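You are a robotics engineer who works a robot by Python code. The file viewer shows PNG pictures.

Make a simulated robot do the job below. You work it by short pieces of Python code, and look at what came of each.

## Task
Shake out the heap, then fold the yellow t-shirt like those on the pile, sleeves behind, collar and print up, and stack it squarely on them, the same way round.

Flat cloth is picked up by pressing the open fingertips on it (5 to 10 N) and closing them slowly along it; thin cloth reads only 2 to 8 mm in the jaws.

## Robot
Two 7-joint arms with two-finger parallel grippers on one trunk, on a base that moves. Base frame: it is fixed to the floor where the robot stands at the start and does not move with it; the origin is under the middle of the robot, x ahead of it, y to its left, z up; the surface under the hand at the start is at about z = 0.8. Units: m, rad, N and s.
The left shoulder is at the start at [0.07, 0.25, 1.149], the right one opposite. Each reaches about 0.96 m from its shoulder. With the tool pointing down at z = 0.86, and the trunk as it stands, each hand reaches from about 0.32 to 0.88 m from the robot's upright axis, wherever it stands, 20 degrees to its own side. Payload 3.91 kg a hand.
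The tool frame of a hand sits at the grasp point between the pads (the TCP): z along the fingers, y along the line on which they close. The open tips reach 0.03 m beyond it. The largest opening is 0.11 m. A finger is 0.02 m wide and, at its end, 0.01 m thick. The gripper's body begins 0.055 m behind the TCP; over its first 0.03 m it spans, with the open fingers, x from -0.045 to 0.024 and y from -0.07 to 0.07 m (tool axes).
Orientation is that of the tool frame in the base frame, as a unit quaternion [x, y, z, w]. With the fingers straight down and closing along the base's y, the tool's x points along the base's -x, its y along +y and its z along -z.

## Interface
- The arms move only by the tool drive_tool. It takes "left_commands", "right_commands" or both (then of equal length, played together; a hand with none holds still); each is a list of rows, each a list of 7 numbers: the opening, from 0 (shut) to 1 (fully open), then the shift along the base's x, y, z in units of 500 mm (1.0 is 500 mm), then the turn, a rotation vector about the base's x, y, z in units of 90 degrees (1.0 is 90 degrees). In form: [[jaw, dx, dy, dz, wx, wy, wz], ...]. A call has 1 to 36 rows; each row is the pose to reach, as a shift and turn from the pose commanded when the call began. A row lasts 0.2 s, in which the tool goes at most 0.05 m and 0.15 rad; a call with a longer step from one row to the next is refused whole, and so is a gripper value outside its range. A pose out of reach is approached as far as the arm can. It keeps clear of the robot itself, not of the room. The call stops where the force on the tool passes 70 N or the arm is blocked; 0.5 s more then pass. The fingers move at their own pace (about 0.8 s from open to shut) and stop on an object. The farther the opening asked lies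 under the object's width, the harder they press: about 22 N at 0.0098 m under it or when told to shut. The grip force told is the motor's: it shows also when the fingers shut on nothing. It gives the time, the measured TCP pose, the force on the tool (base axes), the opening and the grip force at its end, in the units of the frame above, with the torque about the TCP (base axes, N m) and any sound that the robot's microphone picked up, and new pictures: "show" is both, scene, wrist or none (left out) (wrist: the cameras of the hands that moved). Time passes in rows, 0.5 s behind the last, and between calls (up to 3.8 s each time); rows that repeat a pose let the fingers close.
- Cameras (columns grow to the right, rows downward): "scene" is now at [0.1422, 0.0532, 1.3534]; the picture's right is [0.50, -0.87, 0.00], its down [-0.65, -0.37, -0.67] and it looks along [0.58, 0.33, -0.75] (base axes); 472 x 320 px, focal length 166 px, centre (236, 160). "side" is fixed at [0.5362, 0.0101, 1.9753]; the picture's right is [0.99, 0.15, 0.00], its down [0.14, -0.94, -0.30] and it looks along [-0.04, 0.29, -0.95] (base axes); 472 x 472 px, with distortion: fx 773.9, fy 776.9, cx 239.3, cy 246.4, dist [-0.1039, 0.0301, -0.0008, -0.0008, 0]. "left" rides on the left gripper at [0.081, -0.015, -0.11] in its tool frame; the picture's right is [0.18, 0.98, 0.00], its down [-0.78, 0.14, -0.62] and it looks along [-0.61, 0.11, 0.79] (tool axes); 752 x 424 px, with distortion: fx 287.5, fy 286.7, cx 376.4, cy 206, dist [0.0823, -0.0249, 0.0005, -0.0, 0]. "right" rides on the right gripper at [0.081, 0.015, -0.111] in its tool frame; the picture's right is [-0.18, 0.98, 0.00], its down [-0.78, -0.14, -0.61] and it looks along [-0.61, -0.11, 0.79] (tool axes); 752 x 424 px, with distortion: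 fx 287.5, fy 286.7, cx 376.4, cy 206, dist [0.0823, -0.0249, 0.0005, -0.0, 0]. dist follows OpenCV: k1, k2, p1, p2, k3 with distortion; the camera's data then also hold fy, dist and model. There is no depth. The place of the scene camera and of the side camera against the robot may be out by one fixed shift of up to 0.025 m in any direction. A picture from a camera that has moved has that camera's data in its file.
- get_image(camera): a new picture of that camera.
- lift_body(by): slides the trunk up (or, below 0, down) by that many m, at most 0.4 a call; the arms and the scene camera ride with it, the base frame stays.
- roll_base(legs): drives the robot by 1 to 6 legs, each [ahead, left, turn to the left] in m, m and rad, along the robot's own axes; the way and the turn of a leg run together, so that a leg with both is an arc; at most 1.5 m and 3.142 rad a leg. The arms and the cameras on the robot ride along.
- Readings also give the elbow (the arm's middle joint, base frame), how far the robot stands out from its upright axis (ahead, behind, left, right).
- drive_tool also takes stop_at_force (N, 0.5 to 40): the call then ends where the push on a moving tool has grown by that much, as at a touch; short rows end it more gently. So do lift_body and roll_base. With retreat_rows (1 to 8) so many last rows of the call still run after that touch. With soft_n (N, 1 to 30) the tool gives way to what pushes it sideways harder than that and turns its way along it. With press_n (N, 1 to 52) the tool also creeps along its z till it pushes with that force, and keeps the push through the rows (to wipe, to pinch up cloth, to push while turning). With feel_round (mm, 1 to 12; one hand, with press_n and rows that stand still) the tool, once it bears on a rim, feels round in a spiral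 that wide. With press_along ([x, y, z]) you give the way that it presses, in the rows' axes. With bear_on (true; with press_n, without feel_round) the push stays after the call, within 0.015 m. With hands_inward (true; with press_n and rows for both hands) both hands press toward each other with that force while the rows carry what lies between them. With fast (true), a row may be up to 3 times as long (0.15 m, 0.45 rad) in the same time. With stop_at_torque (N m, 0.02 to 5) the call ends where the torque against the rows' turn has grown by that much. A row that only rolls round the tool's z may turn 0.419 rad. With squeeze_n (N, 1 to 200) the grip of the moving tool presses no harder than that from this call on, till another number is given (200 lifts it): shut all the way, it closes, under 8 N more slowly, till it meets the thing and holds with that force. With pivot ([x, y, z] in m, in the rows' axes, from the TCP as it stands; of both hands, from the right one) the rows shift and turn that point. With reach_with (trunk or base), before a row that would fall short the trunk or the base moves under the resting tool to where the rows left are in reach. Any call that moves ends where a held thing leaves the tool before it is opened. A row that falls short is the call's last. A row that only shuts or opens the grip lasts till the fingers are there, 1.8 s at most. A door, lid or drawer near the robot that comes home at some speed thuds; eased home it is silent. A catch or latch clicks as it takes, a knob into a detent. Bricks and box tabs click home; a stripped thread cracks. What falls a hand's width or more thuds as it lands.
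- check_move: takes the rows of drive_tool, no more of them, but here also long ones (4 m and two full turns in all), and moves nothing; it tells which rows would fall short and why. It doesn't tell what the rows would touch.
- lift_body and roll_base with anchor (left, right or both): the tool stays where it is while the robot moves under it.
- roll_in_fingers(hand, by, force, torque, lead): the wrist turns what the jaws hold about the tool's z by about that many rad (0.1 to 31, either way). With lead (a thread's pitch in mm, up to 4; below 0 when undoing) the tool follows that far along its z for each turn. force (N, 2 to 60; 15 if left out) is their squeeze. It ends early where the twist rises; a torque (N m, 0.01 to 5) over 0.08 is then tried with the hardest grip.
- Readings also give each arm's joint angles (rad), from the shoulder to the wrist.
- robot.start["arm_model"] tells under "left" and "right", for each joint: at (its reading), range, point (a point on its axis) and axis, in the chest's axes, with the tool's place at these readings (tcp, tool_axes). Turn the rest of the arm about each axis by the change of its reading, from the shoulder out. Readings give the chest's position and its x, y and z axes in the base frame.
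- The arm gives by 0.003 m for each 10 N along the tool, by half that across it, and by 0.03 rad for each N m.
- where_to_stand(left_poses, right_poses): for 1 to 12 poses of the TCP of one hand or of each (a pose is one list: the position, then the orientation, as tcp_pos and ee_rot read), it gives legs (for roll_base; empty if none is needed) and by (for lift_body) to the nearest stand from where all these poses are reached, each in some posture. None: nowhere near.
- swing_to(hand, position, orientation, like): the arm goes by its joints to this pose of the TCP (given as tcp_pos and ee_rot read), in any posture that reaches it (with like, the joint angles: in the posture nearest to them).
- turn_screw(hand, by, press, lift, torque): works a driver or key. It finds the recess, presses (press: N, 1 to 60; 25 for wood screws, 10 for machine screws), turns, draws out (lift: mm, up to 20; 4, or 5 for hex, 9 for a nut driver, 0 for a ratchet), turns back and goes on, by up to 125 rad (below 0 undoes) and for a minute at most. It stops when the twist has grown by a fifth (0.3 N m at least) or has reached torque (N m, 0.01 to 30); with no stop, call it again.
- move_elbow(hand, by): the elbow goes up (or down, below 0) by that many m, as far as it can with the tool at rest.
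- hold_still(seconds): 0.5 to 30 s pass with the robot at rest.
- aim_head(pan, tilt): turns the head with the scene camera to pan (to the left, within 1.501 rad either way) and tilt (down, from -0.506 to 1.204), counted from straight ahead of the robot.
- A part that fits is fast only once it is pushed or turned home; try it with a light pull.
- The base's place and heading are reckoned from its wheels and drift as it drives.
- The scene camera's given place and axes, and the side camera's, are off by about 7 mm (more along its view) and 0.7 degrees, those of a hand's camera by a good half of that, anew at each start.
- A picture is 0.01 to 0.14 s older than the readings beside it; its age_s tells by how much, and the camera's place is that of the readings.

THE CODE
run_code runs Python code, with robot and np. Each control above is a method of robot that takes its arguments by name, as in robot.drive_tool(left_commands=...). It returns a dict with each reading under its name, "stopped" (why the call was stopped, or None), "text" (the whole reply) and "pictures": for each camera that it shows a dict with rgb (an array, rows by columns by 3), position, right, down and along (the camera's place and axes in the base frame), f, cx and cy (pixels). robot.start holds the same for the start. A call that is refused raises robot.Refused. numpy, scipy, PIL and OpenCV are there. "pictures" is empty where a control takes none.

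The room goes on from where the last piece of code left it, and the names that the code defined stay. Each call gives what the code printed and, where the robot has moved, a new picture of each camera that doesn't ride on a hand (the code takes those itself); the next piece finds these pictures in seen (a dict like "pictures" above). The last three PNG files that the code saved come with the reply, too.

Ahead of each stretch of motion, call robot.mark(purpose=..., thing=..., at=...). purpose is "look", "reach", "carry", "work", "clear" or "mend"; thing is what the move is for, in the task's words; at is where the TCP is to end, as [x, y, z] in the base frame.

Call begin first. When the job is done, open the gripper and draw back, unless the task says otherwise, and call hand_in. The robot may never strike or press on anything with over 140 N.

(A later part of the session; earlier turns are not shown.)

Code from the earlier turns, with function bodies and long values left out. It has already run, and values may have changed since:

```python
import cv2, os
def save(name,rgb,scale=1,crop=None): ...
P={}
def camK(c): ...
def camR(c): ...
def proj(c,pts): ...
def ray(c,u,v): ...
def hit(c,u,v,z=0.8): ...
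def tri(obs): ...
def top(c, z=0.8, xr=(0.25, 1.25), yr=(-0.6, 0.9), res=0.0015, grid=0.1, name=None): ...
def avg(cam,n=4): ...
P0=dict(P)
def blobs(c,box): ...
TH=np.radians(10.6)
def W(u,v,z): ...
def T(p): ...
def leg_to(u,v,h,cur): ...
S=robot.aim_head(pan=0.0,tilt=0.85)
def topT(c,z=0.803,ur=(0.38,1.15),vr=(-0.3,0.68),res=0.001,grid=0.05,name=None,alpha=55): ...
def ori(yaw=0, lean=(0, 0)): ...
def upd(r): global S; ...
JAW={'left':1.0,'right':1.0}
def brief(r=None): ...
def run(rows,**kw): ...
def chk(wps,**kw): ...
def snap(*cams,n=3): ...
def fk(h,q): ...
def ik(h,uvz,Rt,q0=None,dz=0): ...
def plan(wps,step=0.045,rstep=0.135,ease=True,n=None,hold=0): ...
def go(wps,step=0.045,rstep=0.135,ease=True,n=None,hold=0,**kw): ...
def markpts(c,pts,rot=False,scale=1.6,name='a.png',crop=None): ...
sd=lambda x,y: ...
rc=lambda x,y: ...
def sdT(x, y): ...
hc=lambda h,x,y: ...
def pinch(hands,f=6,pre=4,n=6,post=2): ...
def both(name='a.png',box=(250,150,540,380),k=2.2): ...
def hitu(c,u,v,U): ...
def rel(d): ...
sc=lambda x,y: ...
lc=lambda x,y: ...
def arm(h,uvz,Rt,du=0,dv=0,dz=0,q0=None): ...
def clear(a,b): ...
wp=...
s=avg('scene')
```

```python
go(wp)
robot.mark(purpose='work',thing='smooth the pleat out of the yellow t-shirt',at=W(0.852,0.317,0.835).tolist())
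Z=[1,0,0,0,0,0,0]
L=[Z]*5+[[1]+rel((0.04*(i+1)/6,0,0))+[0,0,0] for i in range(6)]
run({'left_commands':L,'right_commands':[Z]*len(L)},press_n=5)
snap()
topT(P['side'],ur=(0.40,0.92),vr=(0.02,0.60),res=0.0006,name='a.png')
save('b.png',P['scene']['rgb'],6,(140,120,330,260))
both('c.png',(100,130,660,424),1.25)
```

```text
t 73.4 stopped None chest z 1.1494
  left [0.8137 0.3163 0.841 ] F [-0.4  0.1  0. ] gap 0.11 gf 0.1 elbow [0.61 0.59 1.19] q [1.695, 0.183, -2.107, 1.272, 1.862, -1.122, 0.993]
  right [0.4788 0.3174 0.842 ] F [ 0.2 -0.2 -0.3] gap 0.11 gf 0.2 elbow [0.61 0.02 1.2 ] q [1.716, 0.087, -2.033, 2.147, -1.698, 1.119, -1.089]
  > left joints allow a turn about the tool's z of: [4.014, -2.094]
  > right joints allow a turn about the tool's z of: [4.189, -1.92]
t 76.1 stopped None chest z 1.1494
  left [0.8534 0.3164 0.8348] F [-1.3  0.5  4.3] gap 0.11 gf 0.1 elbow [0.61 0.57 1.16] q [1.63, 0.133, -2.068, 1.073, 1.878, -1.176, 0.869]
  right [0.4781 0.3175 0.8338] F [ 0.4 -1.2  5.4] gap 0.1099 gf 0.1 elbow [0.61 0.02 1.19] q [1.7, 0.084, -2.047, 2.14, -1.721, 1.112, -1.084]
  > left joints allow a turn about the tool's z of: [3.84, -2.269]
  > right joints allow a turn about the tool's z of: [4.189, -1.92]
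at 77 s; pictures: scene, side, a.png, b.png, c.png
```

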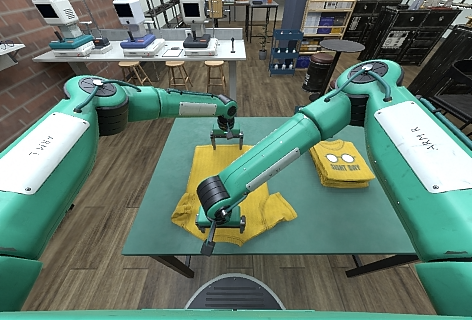

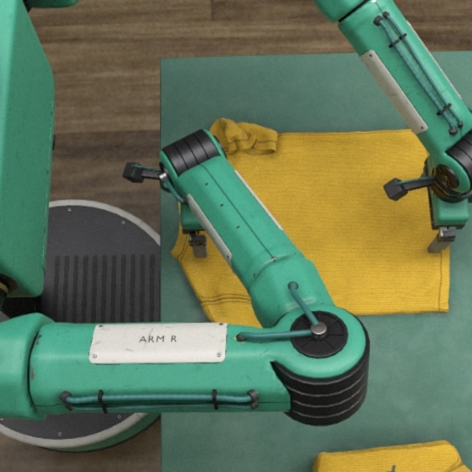

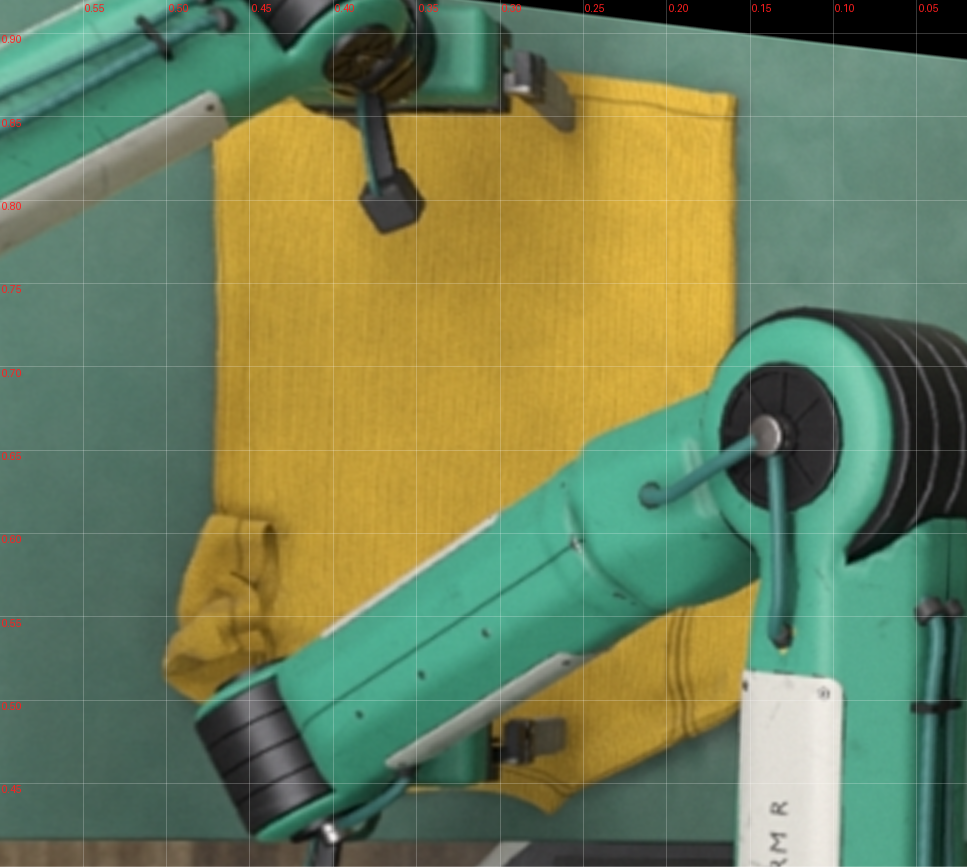

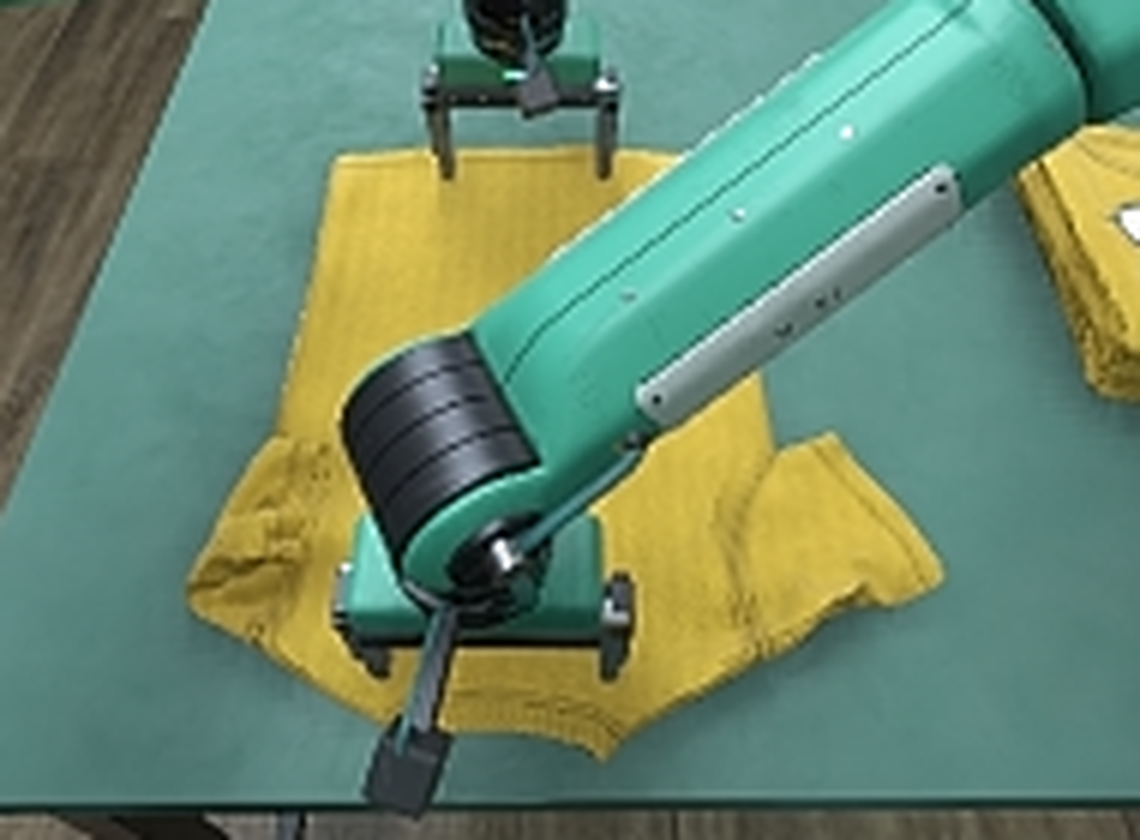

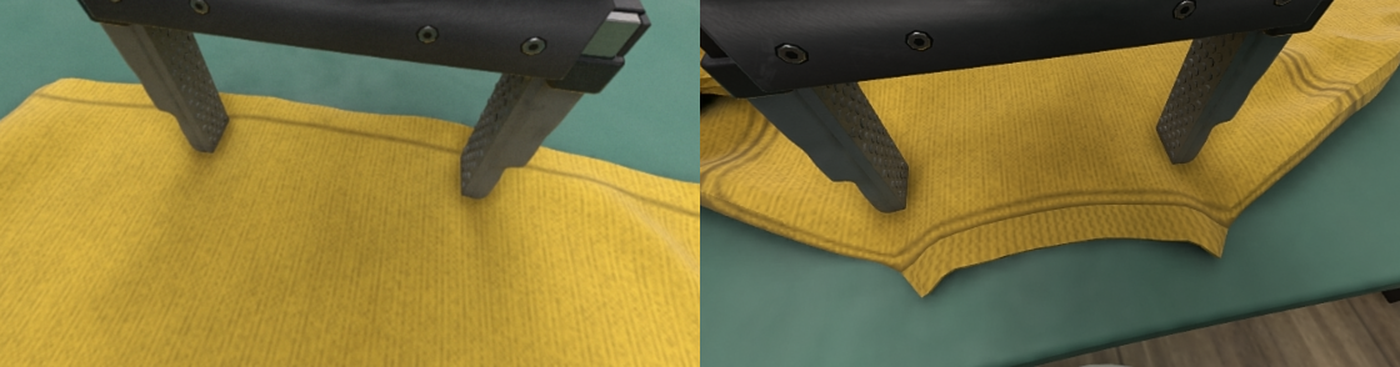

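```python
wp={'left':[((0.853,0.325,0.875),None,0.9),((0.845,0.465,0.91),ori(0),0.33)],'right':[((0.48,0.325,0.885),None,0.9),((0.555,0.445,0.925),ori(0),0.5)]}
chk(wp)
robot.mark(purpose='reach',thing='left hem corner and left sleeve of the yellow t-shirt',at=W(0.845,0.462,0.835).tolist())
Pl=dict(P)
go(wp)
snap()
topT(P['left'],z=0.804,ur=(0.74,0.94),vr=(0.36,0.56),res=0.0003,grid=0.02,name='a.png')
save('b.png',np.rot90(P['right']['rgb'],2),3,(170,150,620,424))
topT(P['side'],ur=(0.40,0.92),vr=(0.02,0.60),res=0.0006,name='c.png')
```

```text
6 rows: every row is in reach
t 78.3 stopped None chest z 1.1495
  left [0.8448 0.4656 0.9076] F [-0.2  0.1  0. ] gap 0.0366 gf 0.2 elbow [0.57 0.7  1.22] q [1.794, 0.463, -2.087, 1.335, 1.873, -1.218, 0.77]
  right [0.5554 0.4448 0.9243] F [ 0.2 -0.1 -0.9] gap 0.0547 gf 0.0 elbow [0.6  0.09 1.22] q [1.77, -0.105, -1.827, 1.721, -1.41, 1.272, -1.37]
  > left joints allow a turn about the tool's z of: [3.665, -2.443]
  > right joints allow a turn about the tool's z of: [4.538, -1.571]
at 78 s; pictures: scene, side, a.png, b.png, c.png
```

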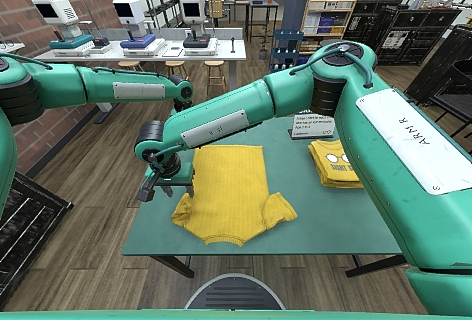

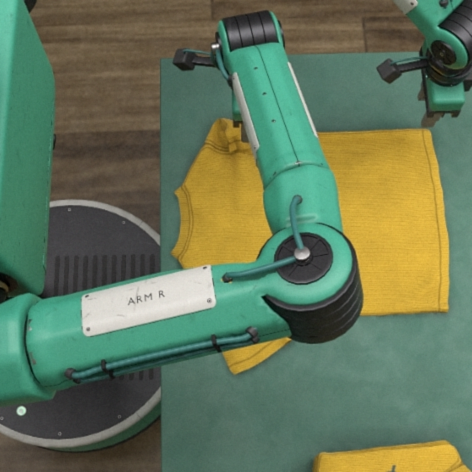

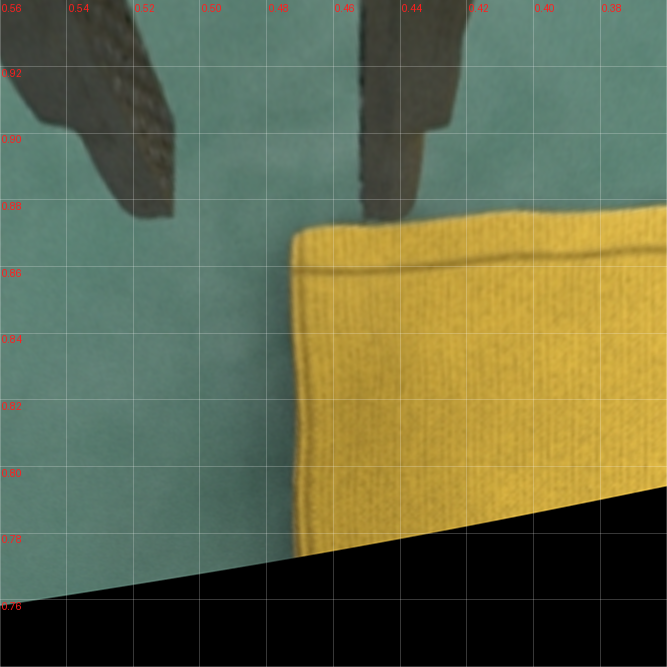

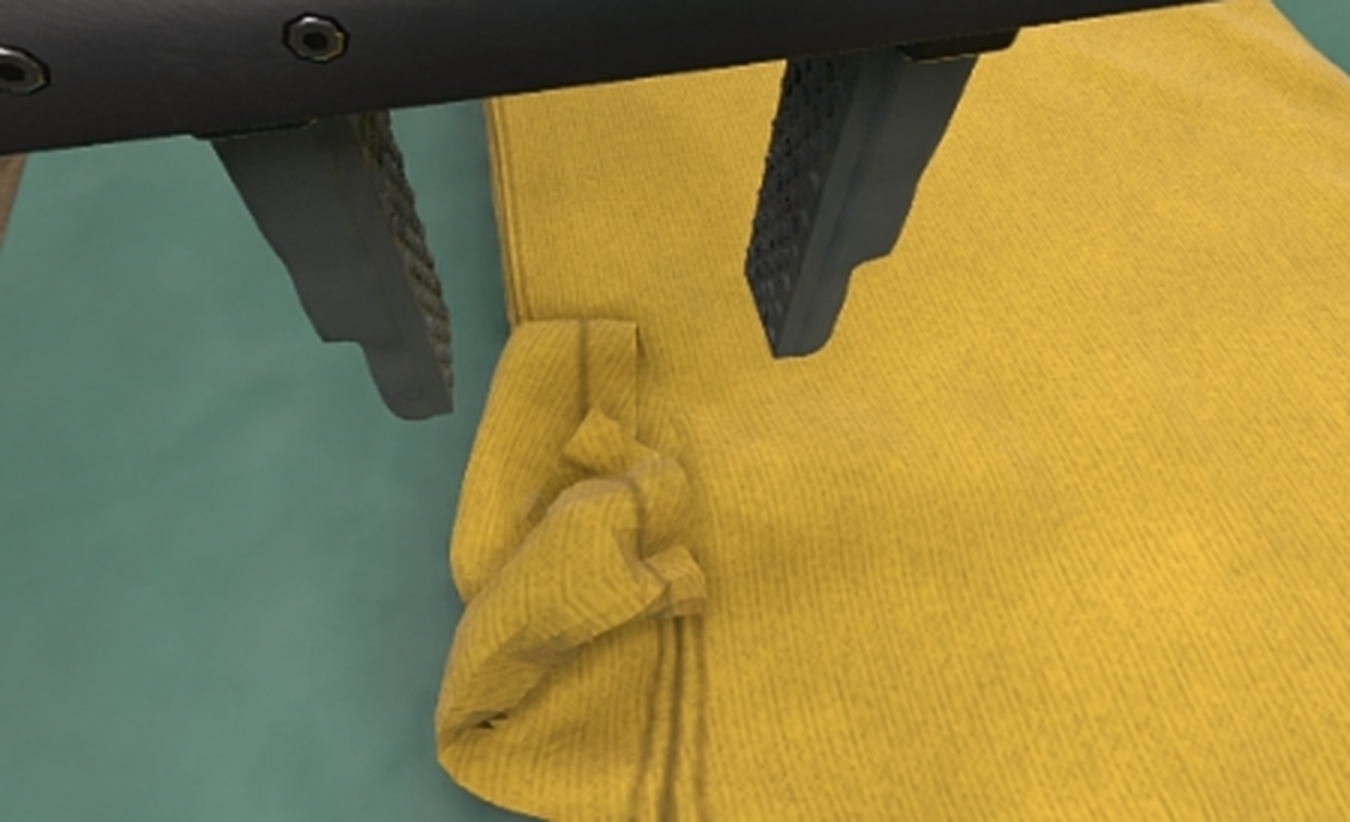

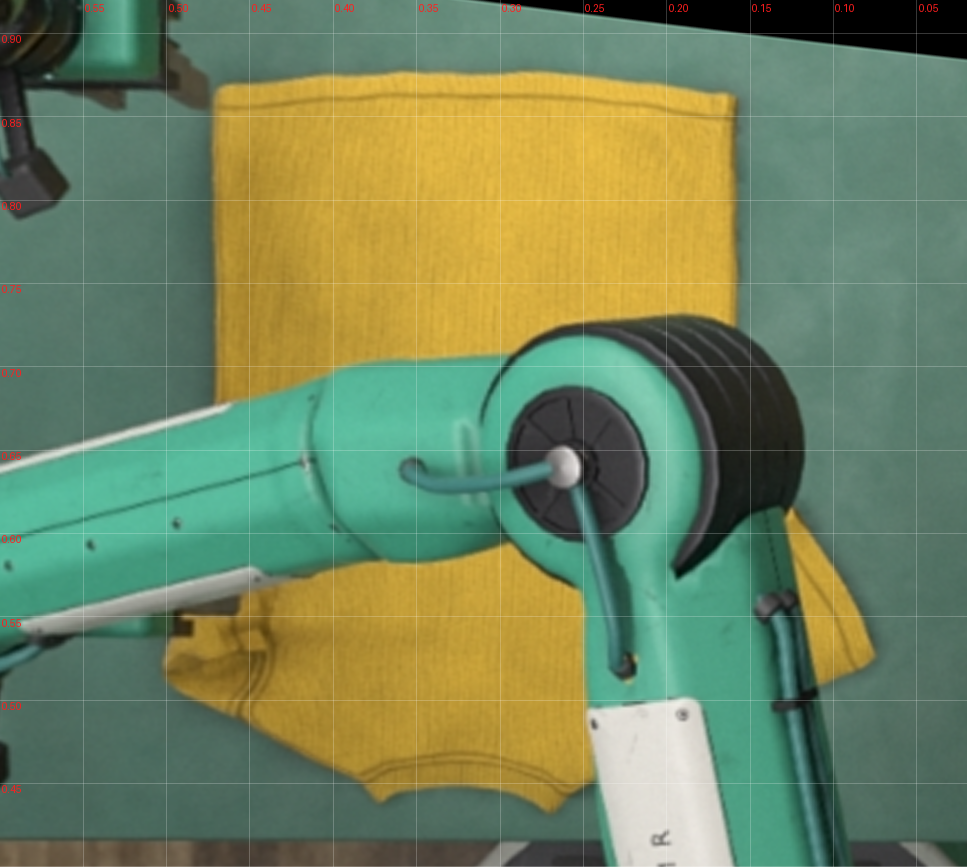

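```python
def fromtop(c,x,y,ur1=0.92,vr1=0.60,res=0.0006,z=0.803):
    uv=proj(c,W(ur1-y*res,vr1-x*res,z))[0];return (c,uv[0],uv[1])
hc=lambda h,x,y:(P[h],752-(170+x/3)-.5,424-(150+y/3)-.5)
for n,o in dict(top=[fromtop(Pl['side'],268,655),hc('right',703,612)],far=[fromtop(Pl['side'],272,521),hc('right',636,322)],tip=[fromtop(Pl['side'],165,665),hc('right',437,755)],st=[fromtop(Pl['side'],235,622),hc('right',628,482)]).items():
    p,e=tri(o);print(n,T(p).round(3),np.round(e,3))
topT(P['right'],z=0.825,ur=(0.48,0.63),vr=(0.38,0.53),res=0.0002,grid=0.01,name='a.png',alpha=35)
topT(P0['right'],z=0.863,ur=(0.60,0.90),vr=(-0.27,0.01),res=0.00035,grid=0.02,name='b.png',alpha=45)
topT(P['scene'],z=0.863,ur=(0.60,0.90),vr=(-0.27,0.01),res=0.00035,grid=0.02,name='c.png',alpha=45)
```

```text
top [0.524 0.431 0.818] [0.003 0.003]
far [0.605 0.431 0.811] [0.003 0.003]
tip [0.514 0.496 0.805] [0.008 0.008]
st [0.546 0.443 0.837] [0. 0.]
at 78 s; pictures: a.png, b.png, c.png
```

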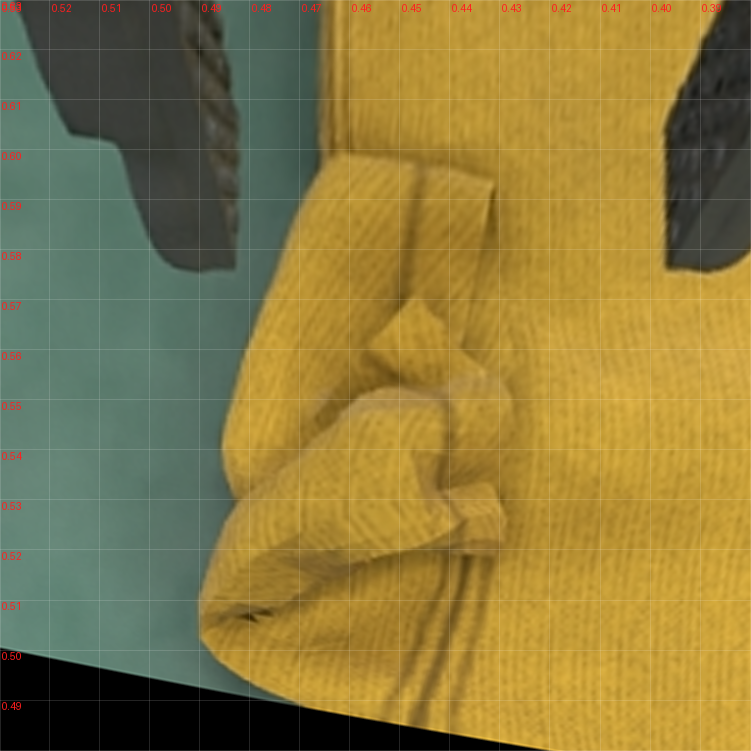

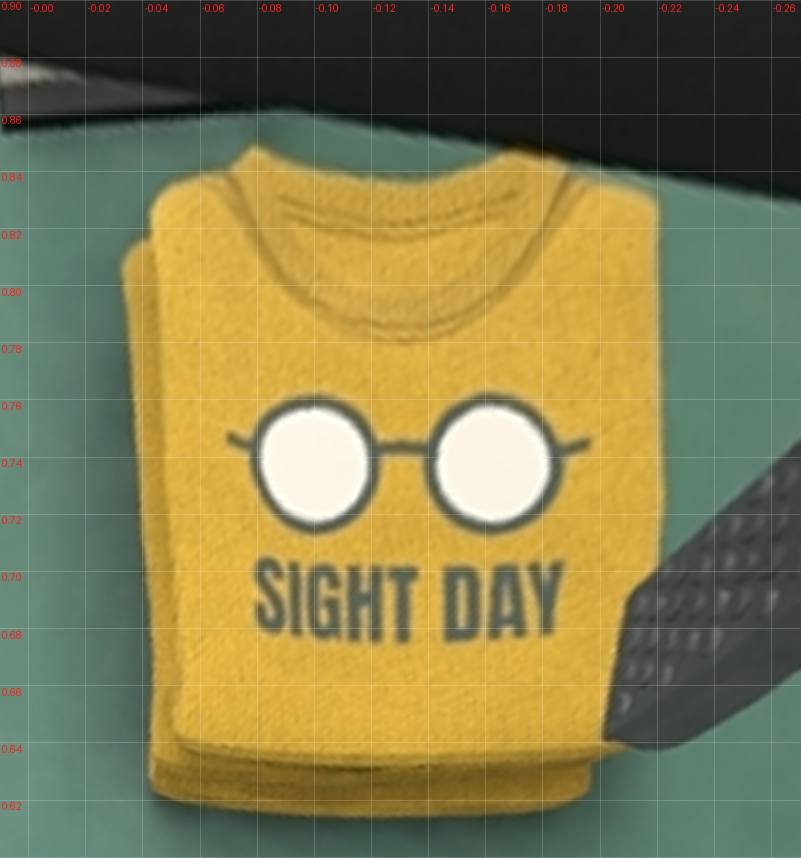

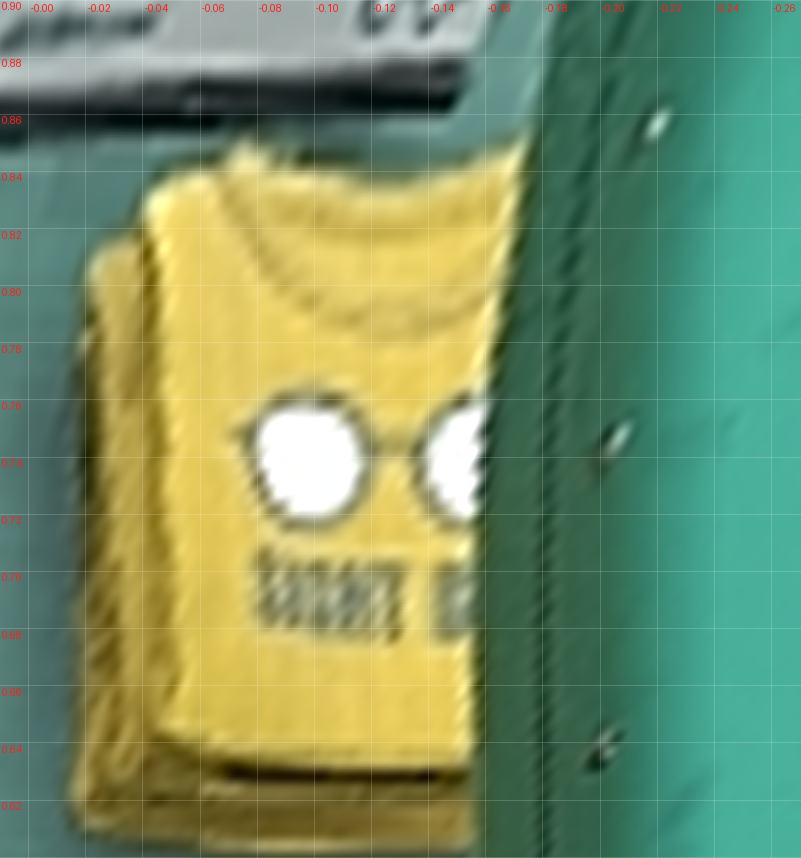

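```python
wp={'left':[((0.85,0.463,0.87),None,None),((0.85,0.463,0.839),None,None)],'right':[((0.537,0.443,0.89),ori(-90),0.45),((0.537,0.443,0.844),None,None)]}
chk(wp)
go(wp)
go({'right':[(None,None,0.0)]},n=3,ease=False)
pinch(['left'],pre=3)
snap('left','right');both(box=(220,150,560,400),k=2)
```

```text
14 rows: every row is in reach
t 82.3 stopped None chest z 1.1479
  left [0.8505 0.4635 0.839 ] F [-0.1  0.1  0.1] gap 0.0366 gf 0.1 elbow [0.59 0.68 1.18] q [1.691, 0.422, -2.115, 1.265, 1.84, -1.134, 0.759]
  right [0.537  0.4424 0.8433] F [ 0.1 -0.  -0.1] gap 0.0487 gf 0.0 elbow [0.6  0.12 1.21] q [1.763, -0.187, -2.028, 1.728, -1.443, 1.065, 0.264]
  > left joints allow a turn about the tool's z of: [3.665, -2.269]
  > right joints allow a turn about the tool's z of: [2.793, -3.142]
t 88.6 stopped None chest z 1.1479
  left [0.8503 0.4632 0.8397] F [-0.1  0.   0.2] gap 0.0366 gf 0.0 elbow [0.59 0.68 1.18] q [1.691, 0.422, -2.115, 1.265, 1.84, -1.134, 0.759]
  right [0.5372 0.4425 0.8441] F [ 0.3 -0.1 -0.2] gap 0.0034 gf 19.5 elbow [0.6  0.12 1.21] q [1.765, -0.185, -2.026, 1.73, -1.447, 1.063, 0.265]
  > right joints allow a turn about the tool's z of: [2.793, -3.142]
t 96.8 stopped None chest z 1.1481
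  left [0.8506 0.4625 0.8347] F [-1.2 -0.3  6.2] gap 0.0042 gf 6.2 elbow [0.59 0.68 1.18] q [1.679, 0.422, -2.108, 1.26, 1.831, -1.127, 0.756]
  right [0.5369 0.4425 0.8442] F [ 0.3 -0.2 -0.2] gap 0.0034 gf 20.1 elbow [0.6  0.12 1.21] q [1.763, -0.185, -2.026, 1.73, -1.445, 1.063, 0.264]
  > left joints allow a turn about the tool's z of: [3.665, -2.269]
at 97 s; pictures: scene, side, a.png
```

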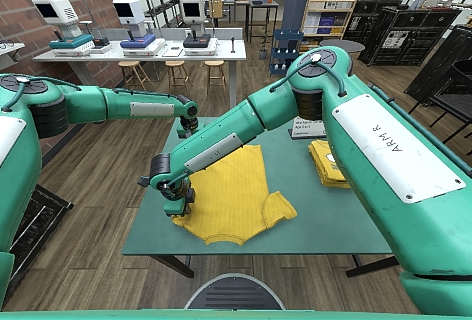

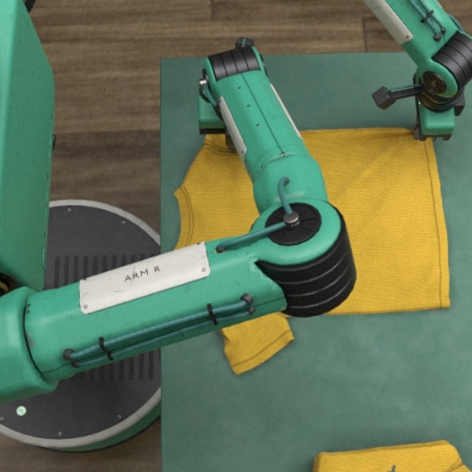

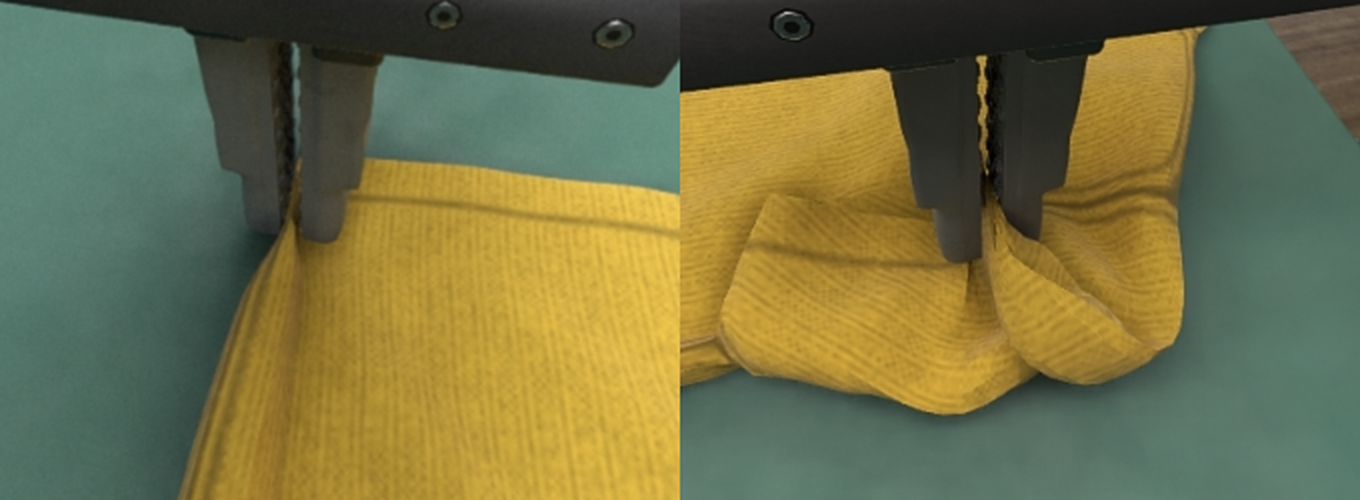

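```python
snap('side')
def ymask(c):
    a=c['rgb'].astype(int);return ((a[...,0]-a[...,2])>55)&(a[...,0]>a[...,1])
def scanv(c,u,vr=(0.0,0.62),z=0.804):
    vs=np.arange(vr[0],vr[1],0.0005);uv=proj(c,np.array([W(u,v,z) for v in vs])).astype(np.float32)
    a=cv2.remap(c['rgb'],uv[:,0][None],uv[:,1][None],cv2.INTER_LINEAR)[0].astype(int)
    m=(a[:,0]>a[:,1])&((a[:,0]-a[:,2])>45);e=np.flatnonzero(np.diff(m.astype(int)));return vs[e].round(4)
for u in (0.75,0.80,0.85): print(u,scanv(Pl['side'],u),scanv(P['side'],u))
ZT=0.801
def tip(u,v,h,R):
    return tuple(T(W(u,v,ZT+h)-0.03*R.apply([0,0,1])))
def tw(u,v,h,R,j=None): return (tip(u,v,h,R),R,j)
wp={'left':[tw(0.85,0.448,0.028,ori(0,(0,-5))),tw(0.85,0.412,0.048,ori(0,(0,8))),tw(0.85,0.383,0.036,ori(0,(0,24))),tw(0.85,0.368,0.018,ori(0,(0,33)))],
'right':[tw(0.54,0.45,0.085,ori(-90)),tw(0.542,0.395,0.115,ori(-90)),tw(0.542,0.325,0.085,ori(-90)),tw(0.542,0.285,0.028,ori(-90))]}
chk(wp,step=0.025,rstep=0.1)
```

```text
0.75 [0.158 0.47 ] [0.1605 0.4755]
0.8 [0.158  0.347  0.3825 0.471 ] [0.162 0.475]
0.85 [0.1585 0.2565 0.272  0.3675 0.3955 0.449 ] [0.1645 0.4515]
13 rows: every row is in reach
at 97 s; pictures: scene, side
```

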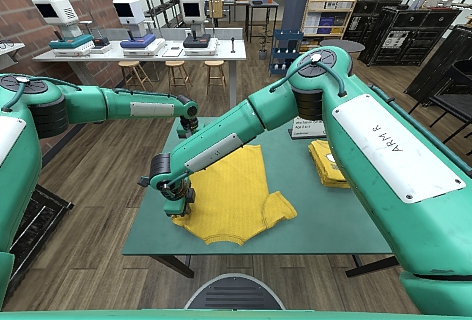

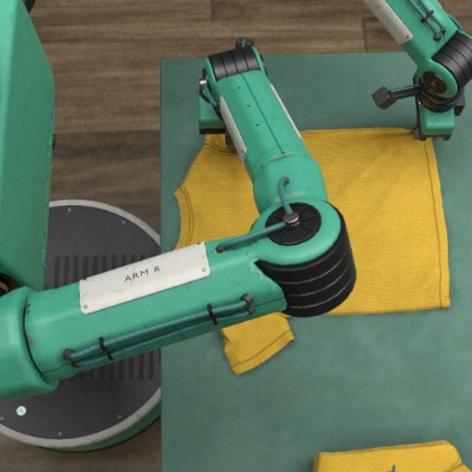

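```python
wp['left'][-1]=tw(0.85,0.366,0.018,ori(0,(0,33)))
robot.mark(purpose='work',thing='fold the left side and sleeve of the yellow t-shirt behind',at=W(*wp['left'][-1][0]).tolist())
go(wp,step=0.025,rstep=0.1)
snap()
topT(P['side'],ur=(0.40,0.92),vr=(0.02,0.60),res=0.0006,name='a.png')
save('b.png',P['scene']['rgb'],6,(140,120,330,260))
both('c.png',(130,130,640,424),1.35)
```

```text
t 100.6 stopped None chest z 1.149
  left [0.8497 0.3486 0.8419] F [-0.4 -0.   0.2] gap 0.0037 gf 5.6 elbow [0.61 0.49 1.15] q [1.609, -0.059, -2.168, 0.913, 1.635, -1.597, 0.946]
  right [0.542  0.2854 0.8585] F [ 0.3  0.1 -0.3] gap 0.0034 gf 19.3 elbow [ 0.6  -0.03  1.24] q [1.836, 0.185, -2.108, 2.089, -1.576, 1.025, 0.258]
  > left joints allow a turn about the tool's z of: [3.84, -2.094]
  > right joints allow a turn about the tool's z of: [2.618, -3.142]
at 101 s; pictures: scene, side, a.png, b.png, c.png
```

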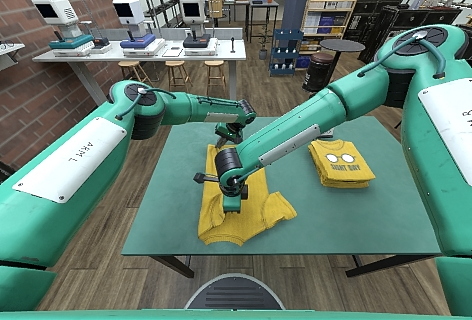

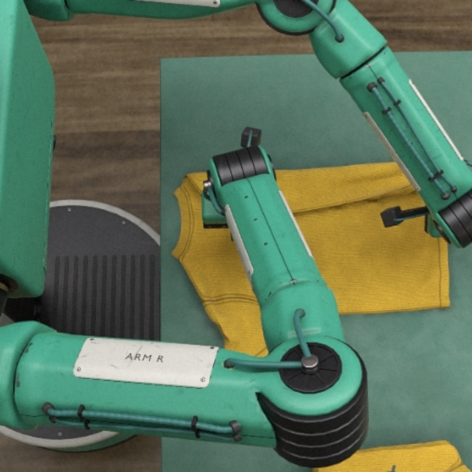

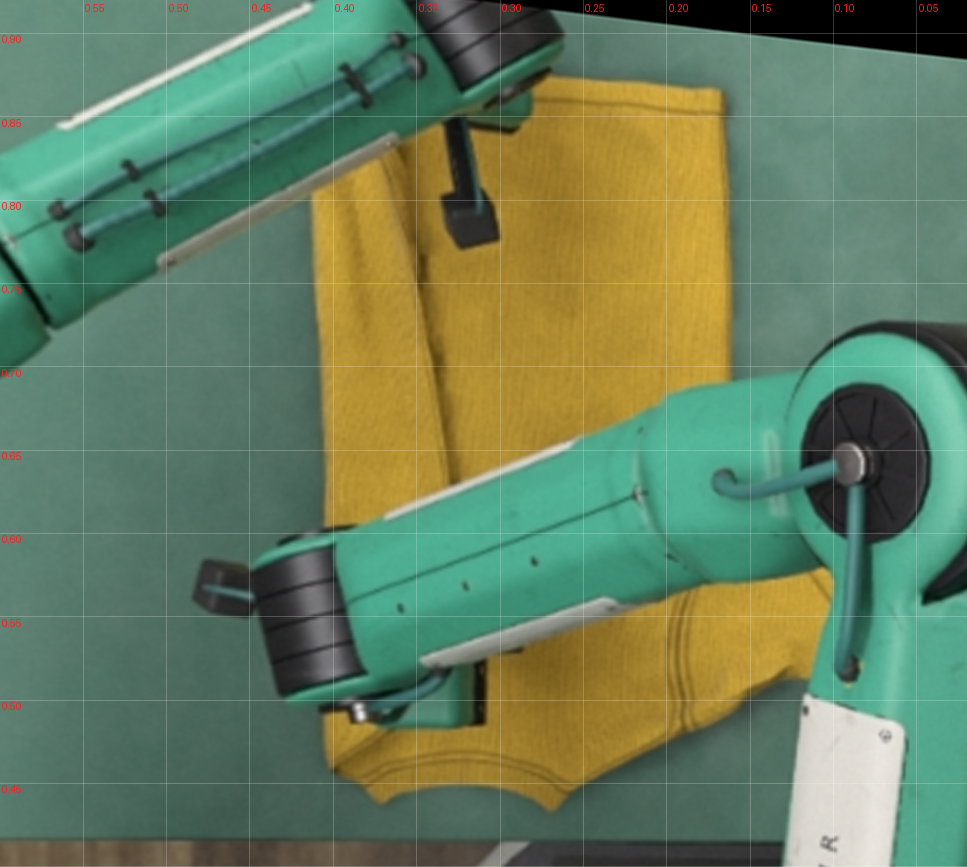

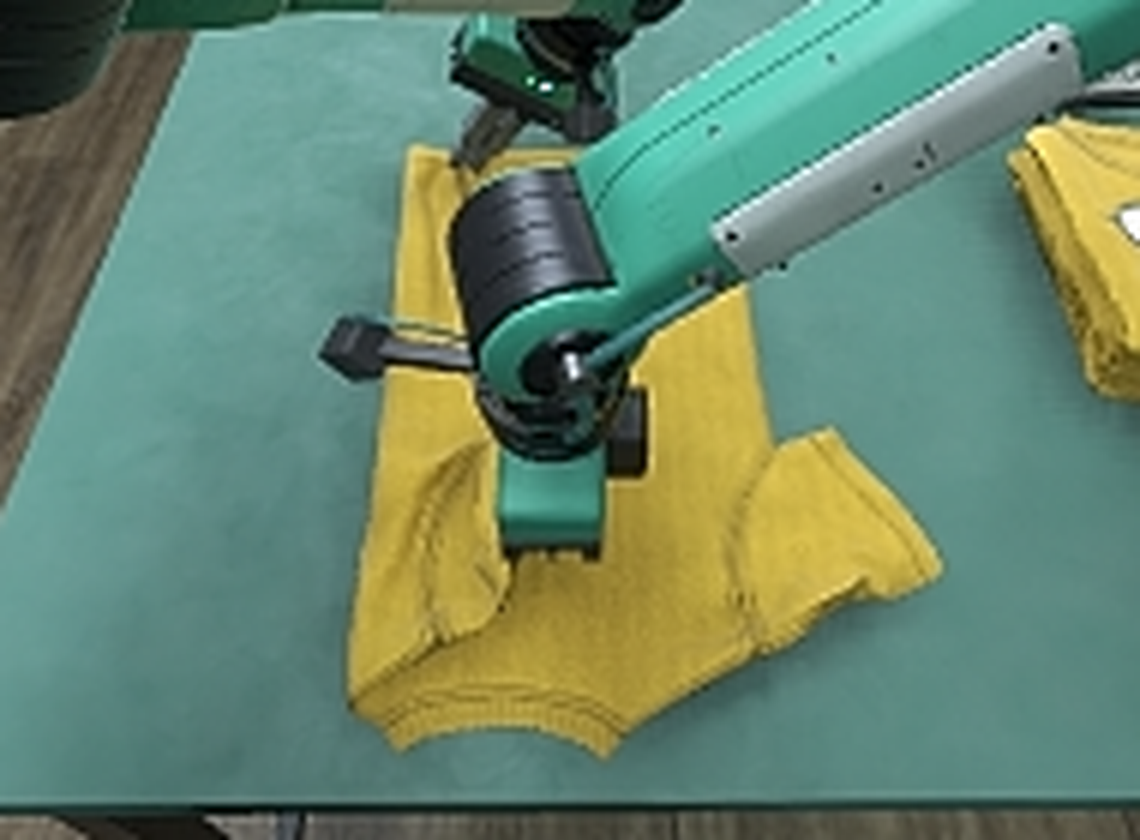

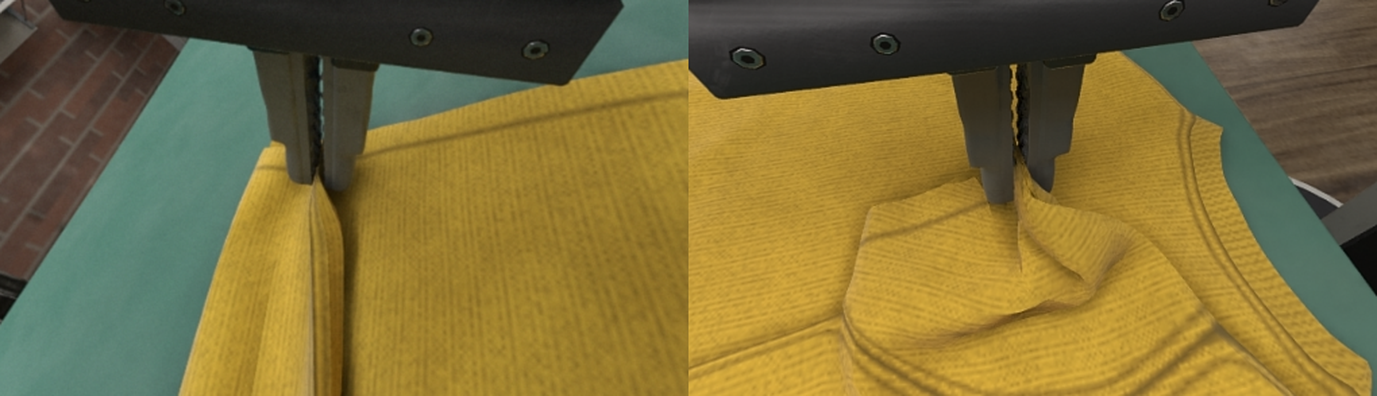

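```python
robot.mark(purpose='clear',thing='left side of the yellow t-shirt',at=W(0.85,0.31,0.89).tolist())
go({'left':[tw(0.85,0.364,0.018,ori(0,(0,33)),0.0),tw(0.85,0.364,0.019,ori(0,(0,33)),0.22)],'right':[tw(0.542,0.279,0.018,ori(-90),0.0),tw(0.542,0.279,0.018,ori(-90),0.3)]},n=4,ease=False)
wp={'left':[tw(0.85,0.335,0.045,ori(0,(0,30)),0.25),tw(0.848,0.27,0.09,ori(0,(0,12)),0.33),tw(0.845,0.178,0.075,ori(0),0.33)],
'right':[tw(0.542,0.275,0.06,ori(-90),0.3),tw(0.55,0.19,0.10,ori(-40),0.33),tw(0.565,0.11,0.085,ori(-30+0),0.33)]}
wp['right'][-1]=tw(0.565,0.11,0.085,ori(0),0.33)
chk(wp)
robot.mark(purpose='reach',thing='right hem corner and right sleeve of the yellow t-shirt',at=W(0.845,0.175,0.835).tolist())
go(wp)
snap()
topT(P['side'],z=0.807,ur=(0.40,0.92),vr=(0.02,0.60),res=0.0006,name='a.png')
topT(P['left'],z=0.804,ur=(0.74,0.94),vr=(0.10,0.46),res=0.0003,grid=0.02,name='b.png')
topT(P['right'],z=0.804,ur=(0.46,0.68),vr=(0.02,0.38),res=0.0003,grid=0.02,name='c.png')
```

```text
t 102.5 stopped None chest z 1.149
  left [0.8496 0.3496 0.8444] F [-0.1  0.1  0.1] gap 0.0237 gf 0.0 elbow [0.61 0.49 1.15] q [1.613, -0.056, -2.164, 0.92, 1.635, -1.6, 0.948]
  right [0.5418 0.2788 0.8486] F [ 0.5  0.1 -0.4] gap 0.0334 gf 0.0 elbow [ 0.6  -0.03  1.24] q [1.82, 0.195, -2.128, 2.093, -1.602, 1.014, 0.262]
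  > left joints allow a turn about the tool's z of: [3.84, -2.094]
  > right joints allow a turn about the tool's z of: [2.793, -3.142]
14 rows: every row is in reach
t 105.9 stopped None chest z 1.1486
  left [0.8448 0.1767 0.906 ] F [-0.2  0.2  0.2] gap 0.0367 gf 0.0 elbow [0.61 0.46 1.16] q [1.621, -0.131, -1.864, 0.836, 1.805, -1.379, 0.944]
  right [0.5654 0.1096 0.9161] F [ 0.1 -0.3 -0.5] gap 0.0364 gf 0.1 elbow [ 0.5  -0.22  1.26] q [1.967, 0.738, -2.15, 2.285, -1.546, 1.147, -1.686]
  > left joints allow a turn about the tool's z of: [3.84, -2.094]
  > right joints allow a turn about the tool's z of: [4.712, -1.222]
at 106 s; pictures: scene, side, a.png, b.png, c.png
```

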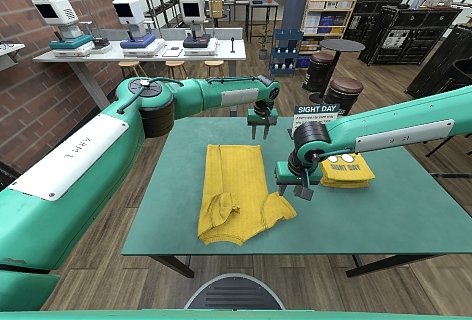

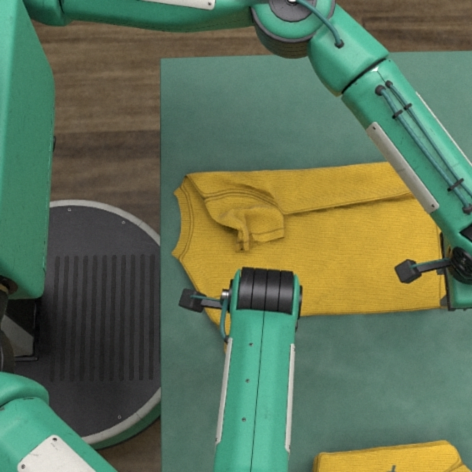

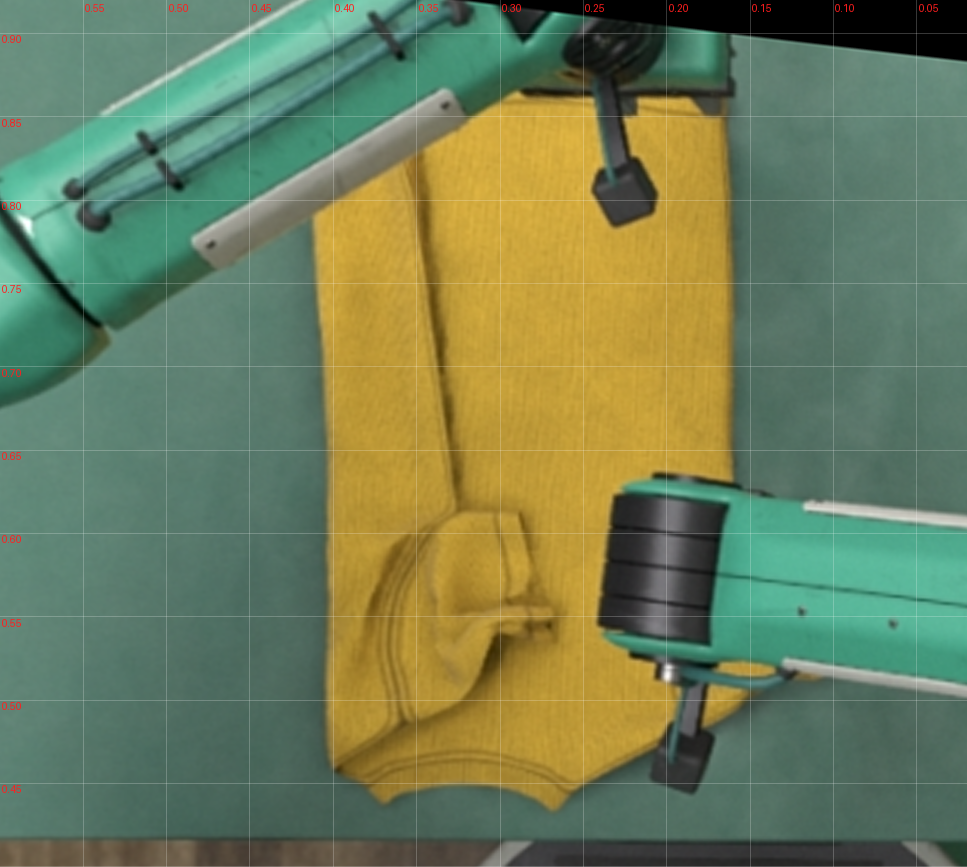

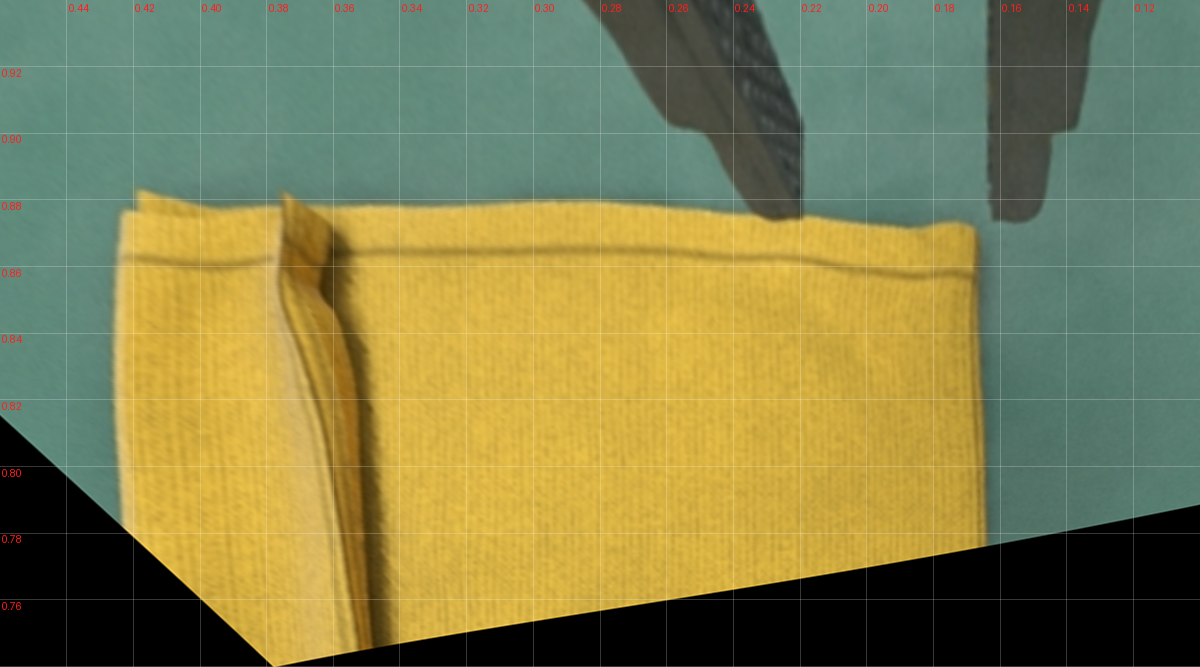

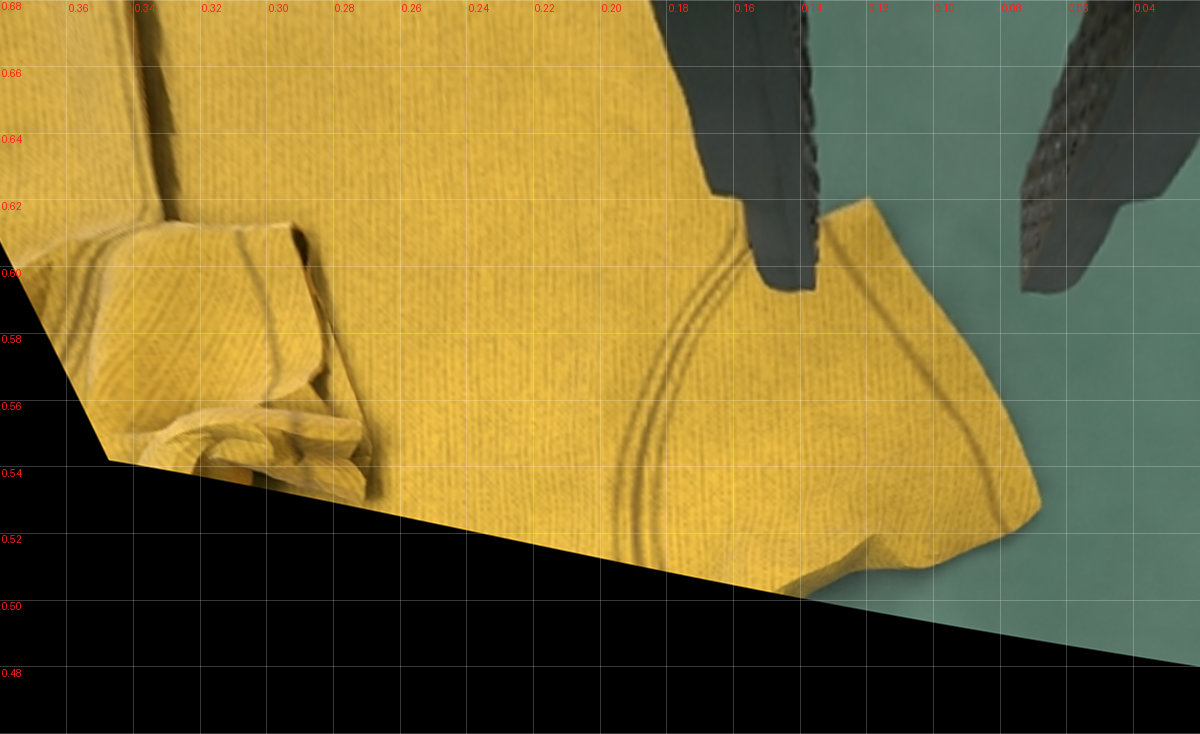

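```python
go({'left':[((0.85,0.175,0.839),None,None)],'right':[((0.561,0.087,0.839),None,None)]},step=0.035)
def pinch2(sh,f=6,pre=3,n=6,post=3):
    rows={h+'_commands':[[JAW[h],0,0,0,0,0,0]]*pre+[[JAW[h]*(1-(i+1)/n)]+rel(np.array(d)*(i+1)/n)+[0,0,0] for i in range(n)]+[[0]+rel(d)+[0,0,0]]*post for h,d in sh.items()}
    return run(rows,press_n=f)
pinch2({'left':(0,0.007,0),'right':(0,0.008,0)})
snap();both(box=(220,150,560,400),k=2)
for u in (0.65,0.7,0.75,0.80): print(u,scanv(P['side'],u))
```

```text
t 107.1 stopped None chest z 1.1491
  left [0.85   0.175  0.8388] F [0.  0.1 0.2] gap 0.0367 gf 0.1 elbow [0.6  0.44 1.12] q [1.51, -0.173, -1.887, 0.735, 1.754, -1.318, 0.901]
  right [0.5607 0.0869 0.8387] F [-0.1  0.2 -0.4] gap 0.0364 gf 0.0 elbow [ 0.5  -0.24  1.2 ] q [1.778, 0.782, -2.196, 2.257, -1.77, 1.11, -1.665]
  > left joints allow a turn about the tool's z of: [3.84, -2.094]
  > right joints allow a turn about the tool's z of: [4.712, -1.222]
t 109.7 stopped None chest z 1.1493
  left [0.8495 0.1814 0.8339] F [-0.  -1.2  6.3] gap 0.0031 gf 17.3 elbow [0.61 0.45 1.12] q [1.503, -0.157, -1.885, 0.747, 1.742, -1.311, 0.899]
  right [0.5605 0.0945 0.8338] F [ 0.2 -1.8  5.9] gap 0.0027 gf 18.0 elbow [ 0.51 -0.23  1.2 ] q [1.759, 0.763, -2.189, 2.246, -1.782, 1.101, -1.649]
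  > left joints allow a turn about the tool's z of: [3.84, -2.094]
  > right joints allow a turn about the tool's z of: [4.712, -1.396]
0.65 [0.1545 0.4   ]
0.7 [0.155  0.4015]
0.75 [0.158  0.4035]
0.8 [0.1665 0.1955 0.224  0.342 ]
at 110 s; pictures: scene, side, a.png
```

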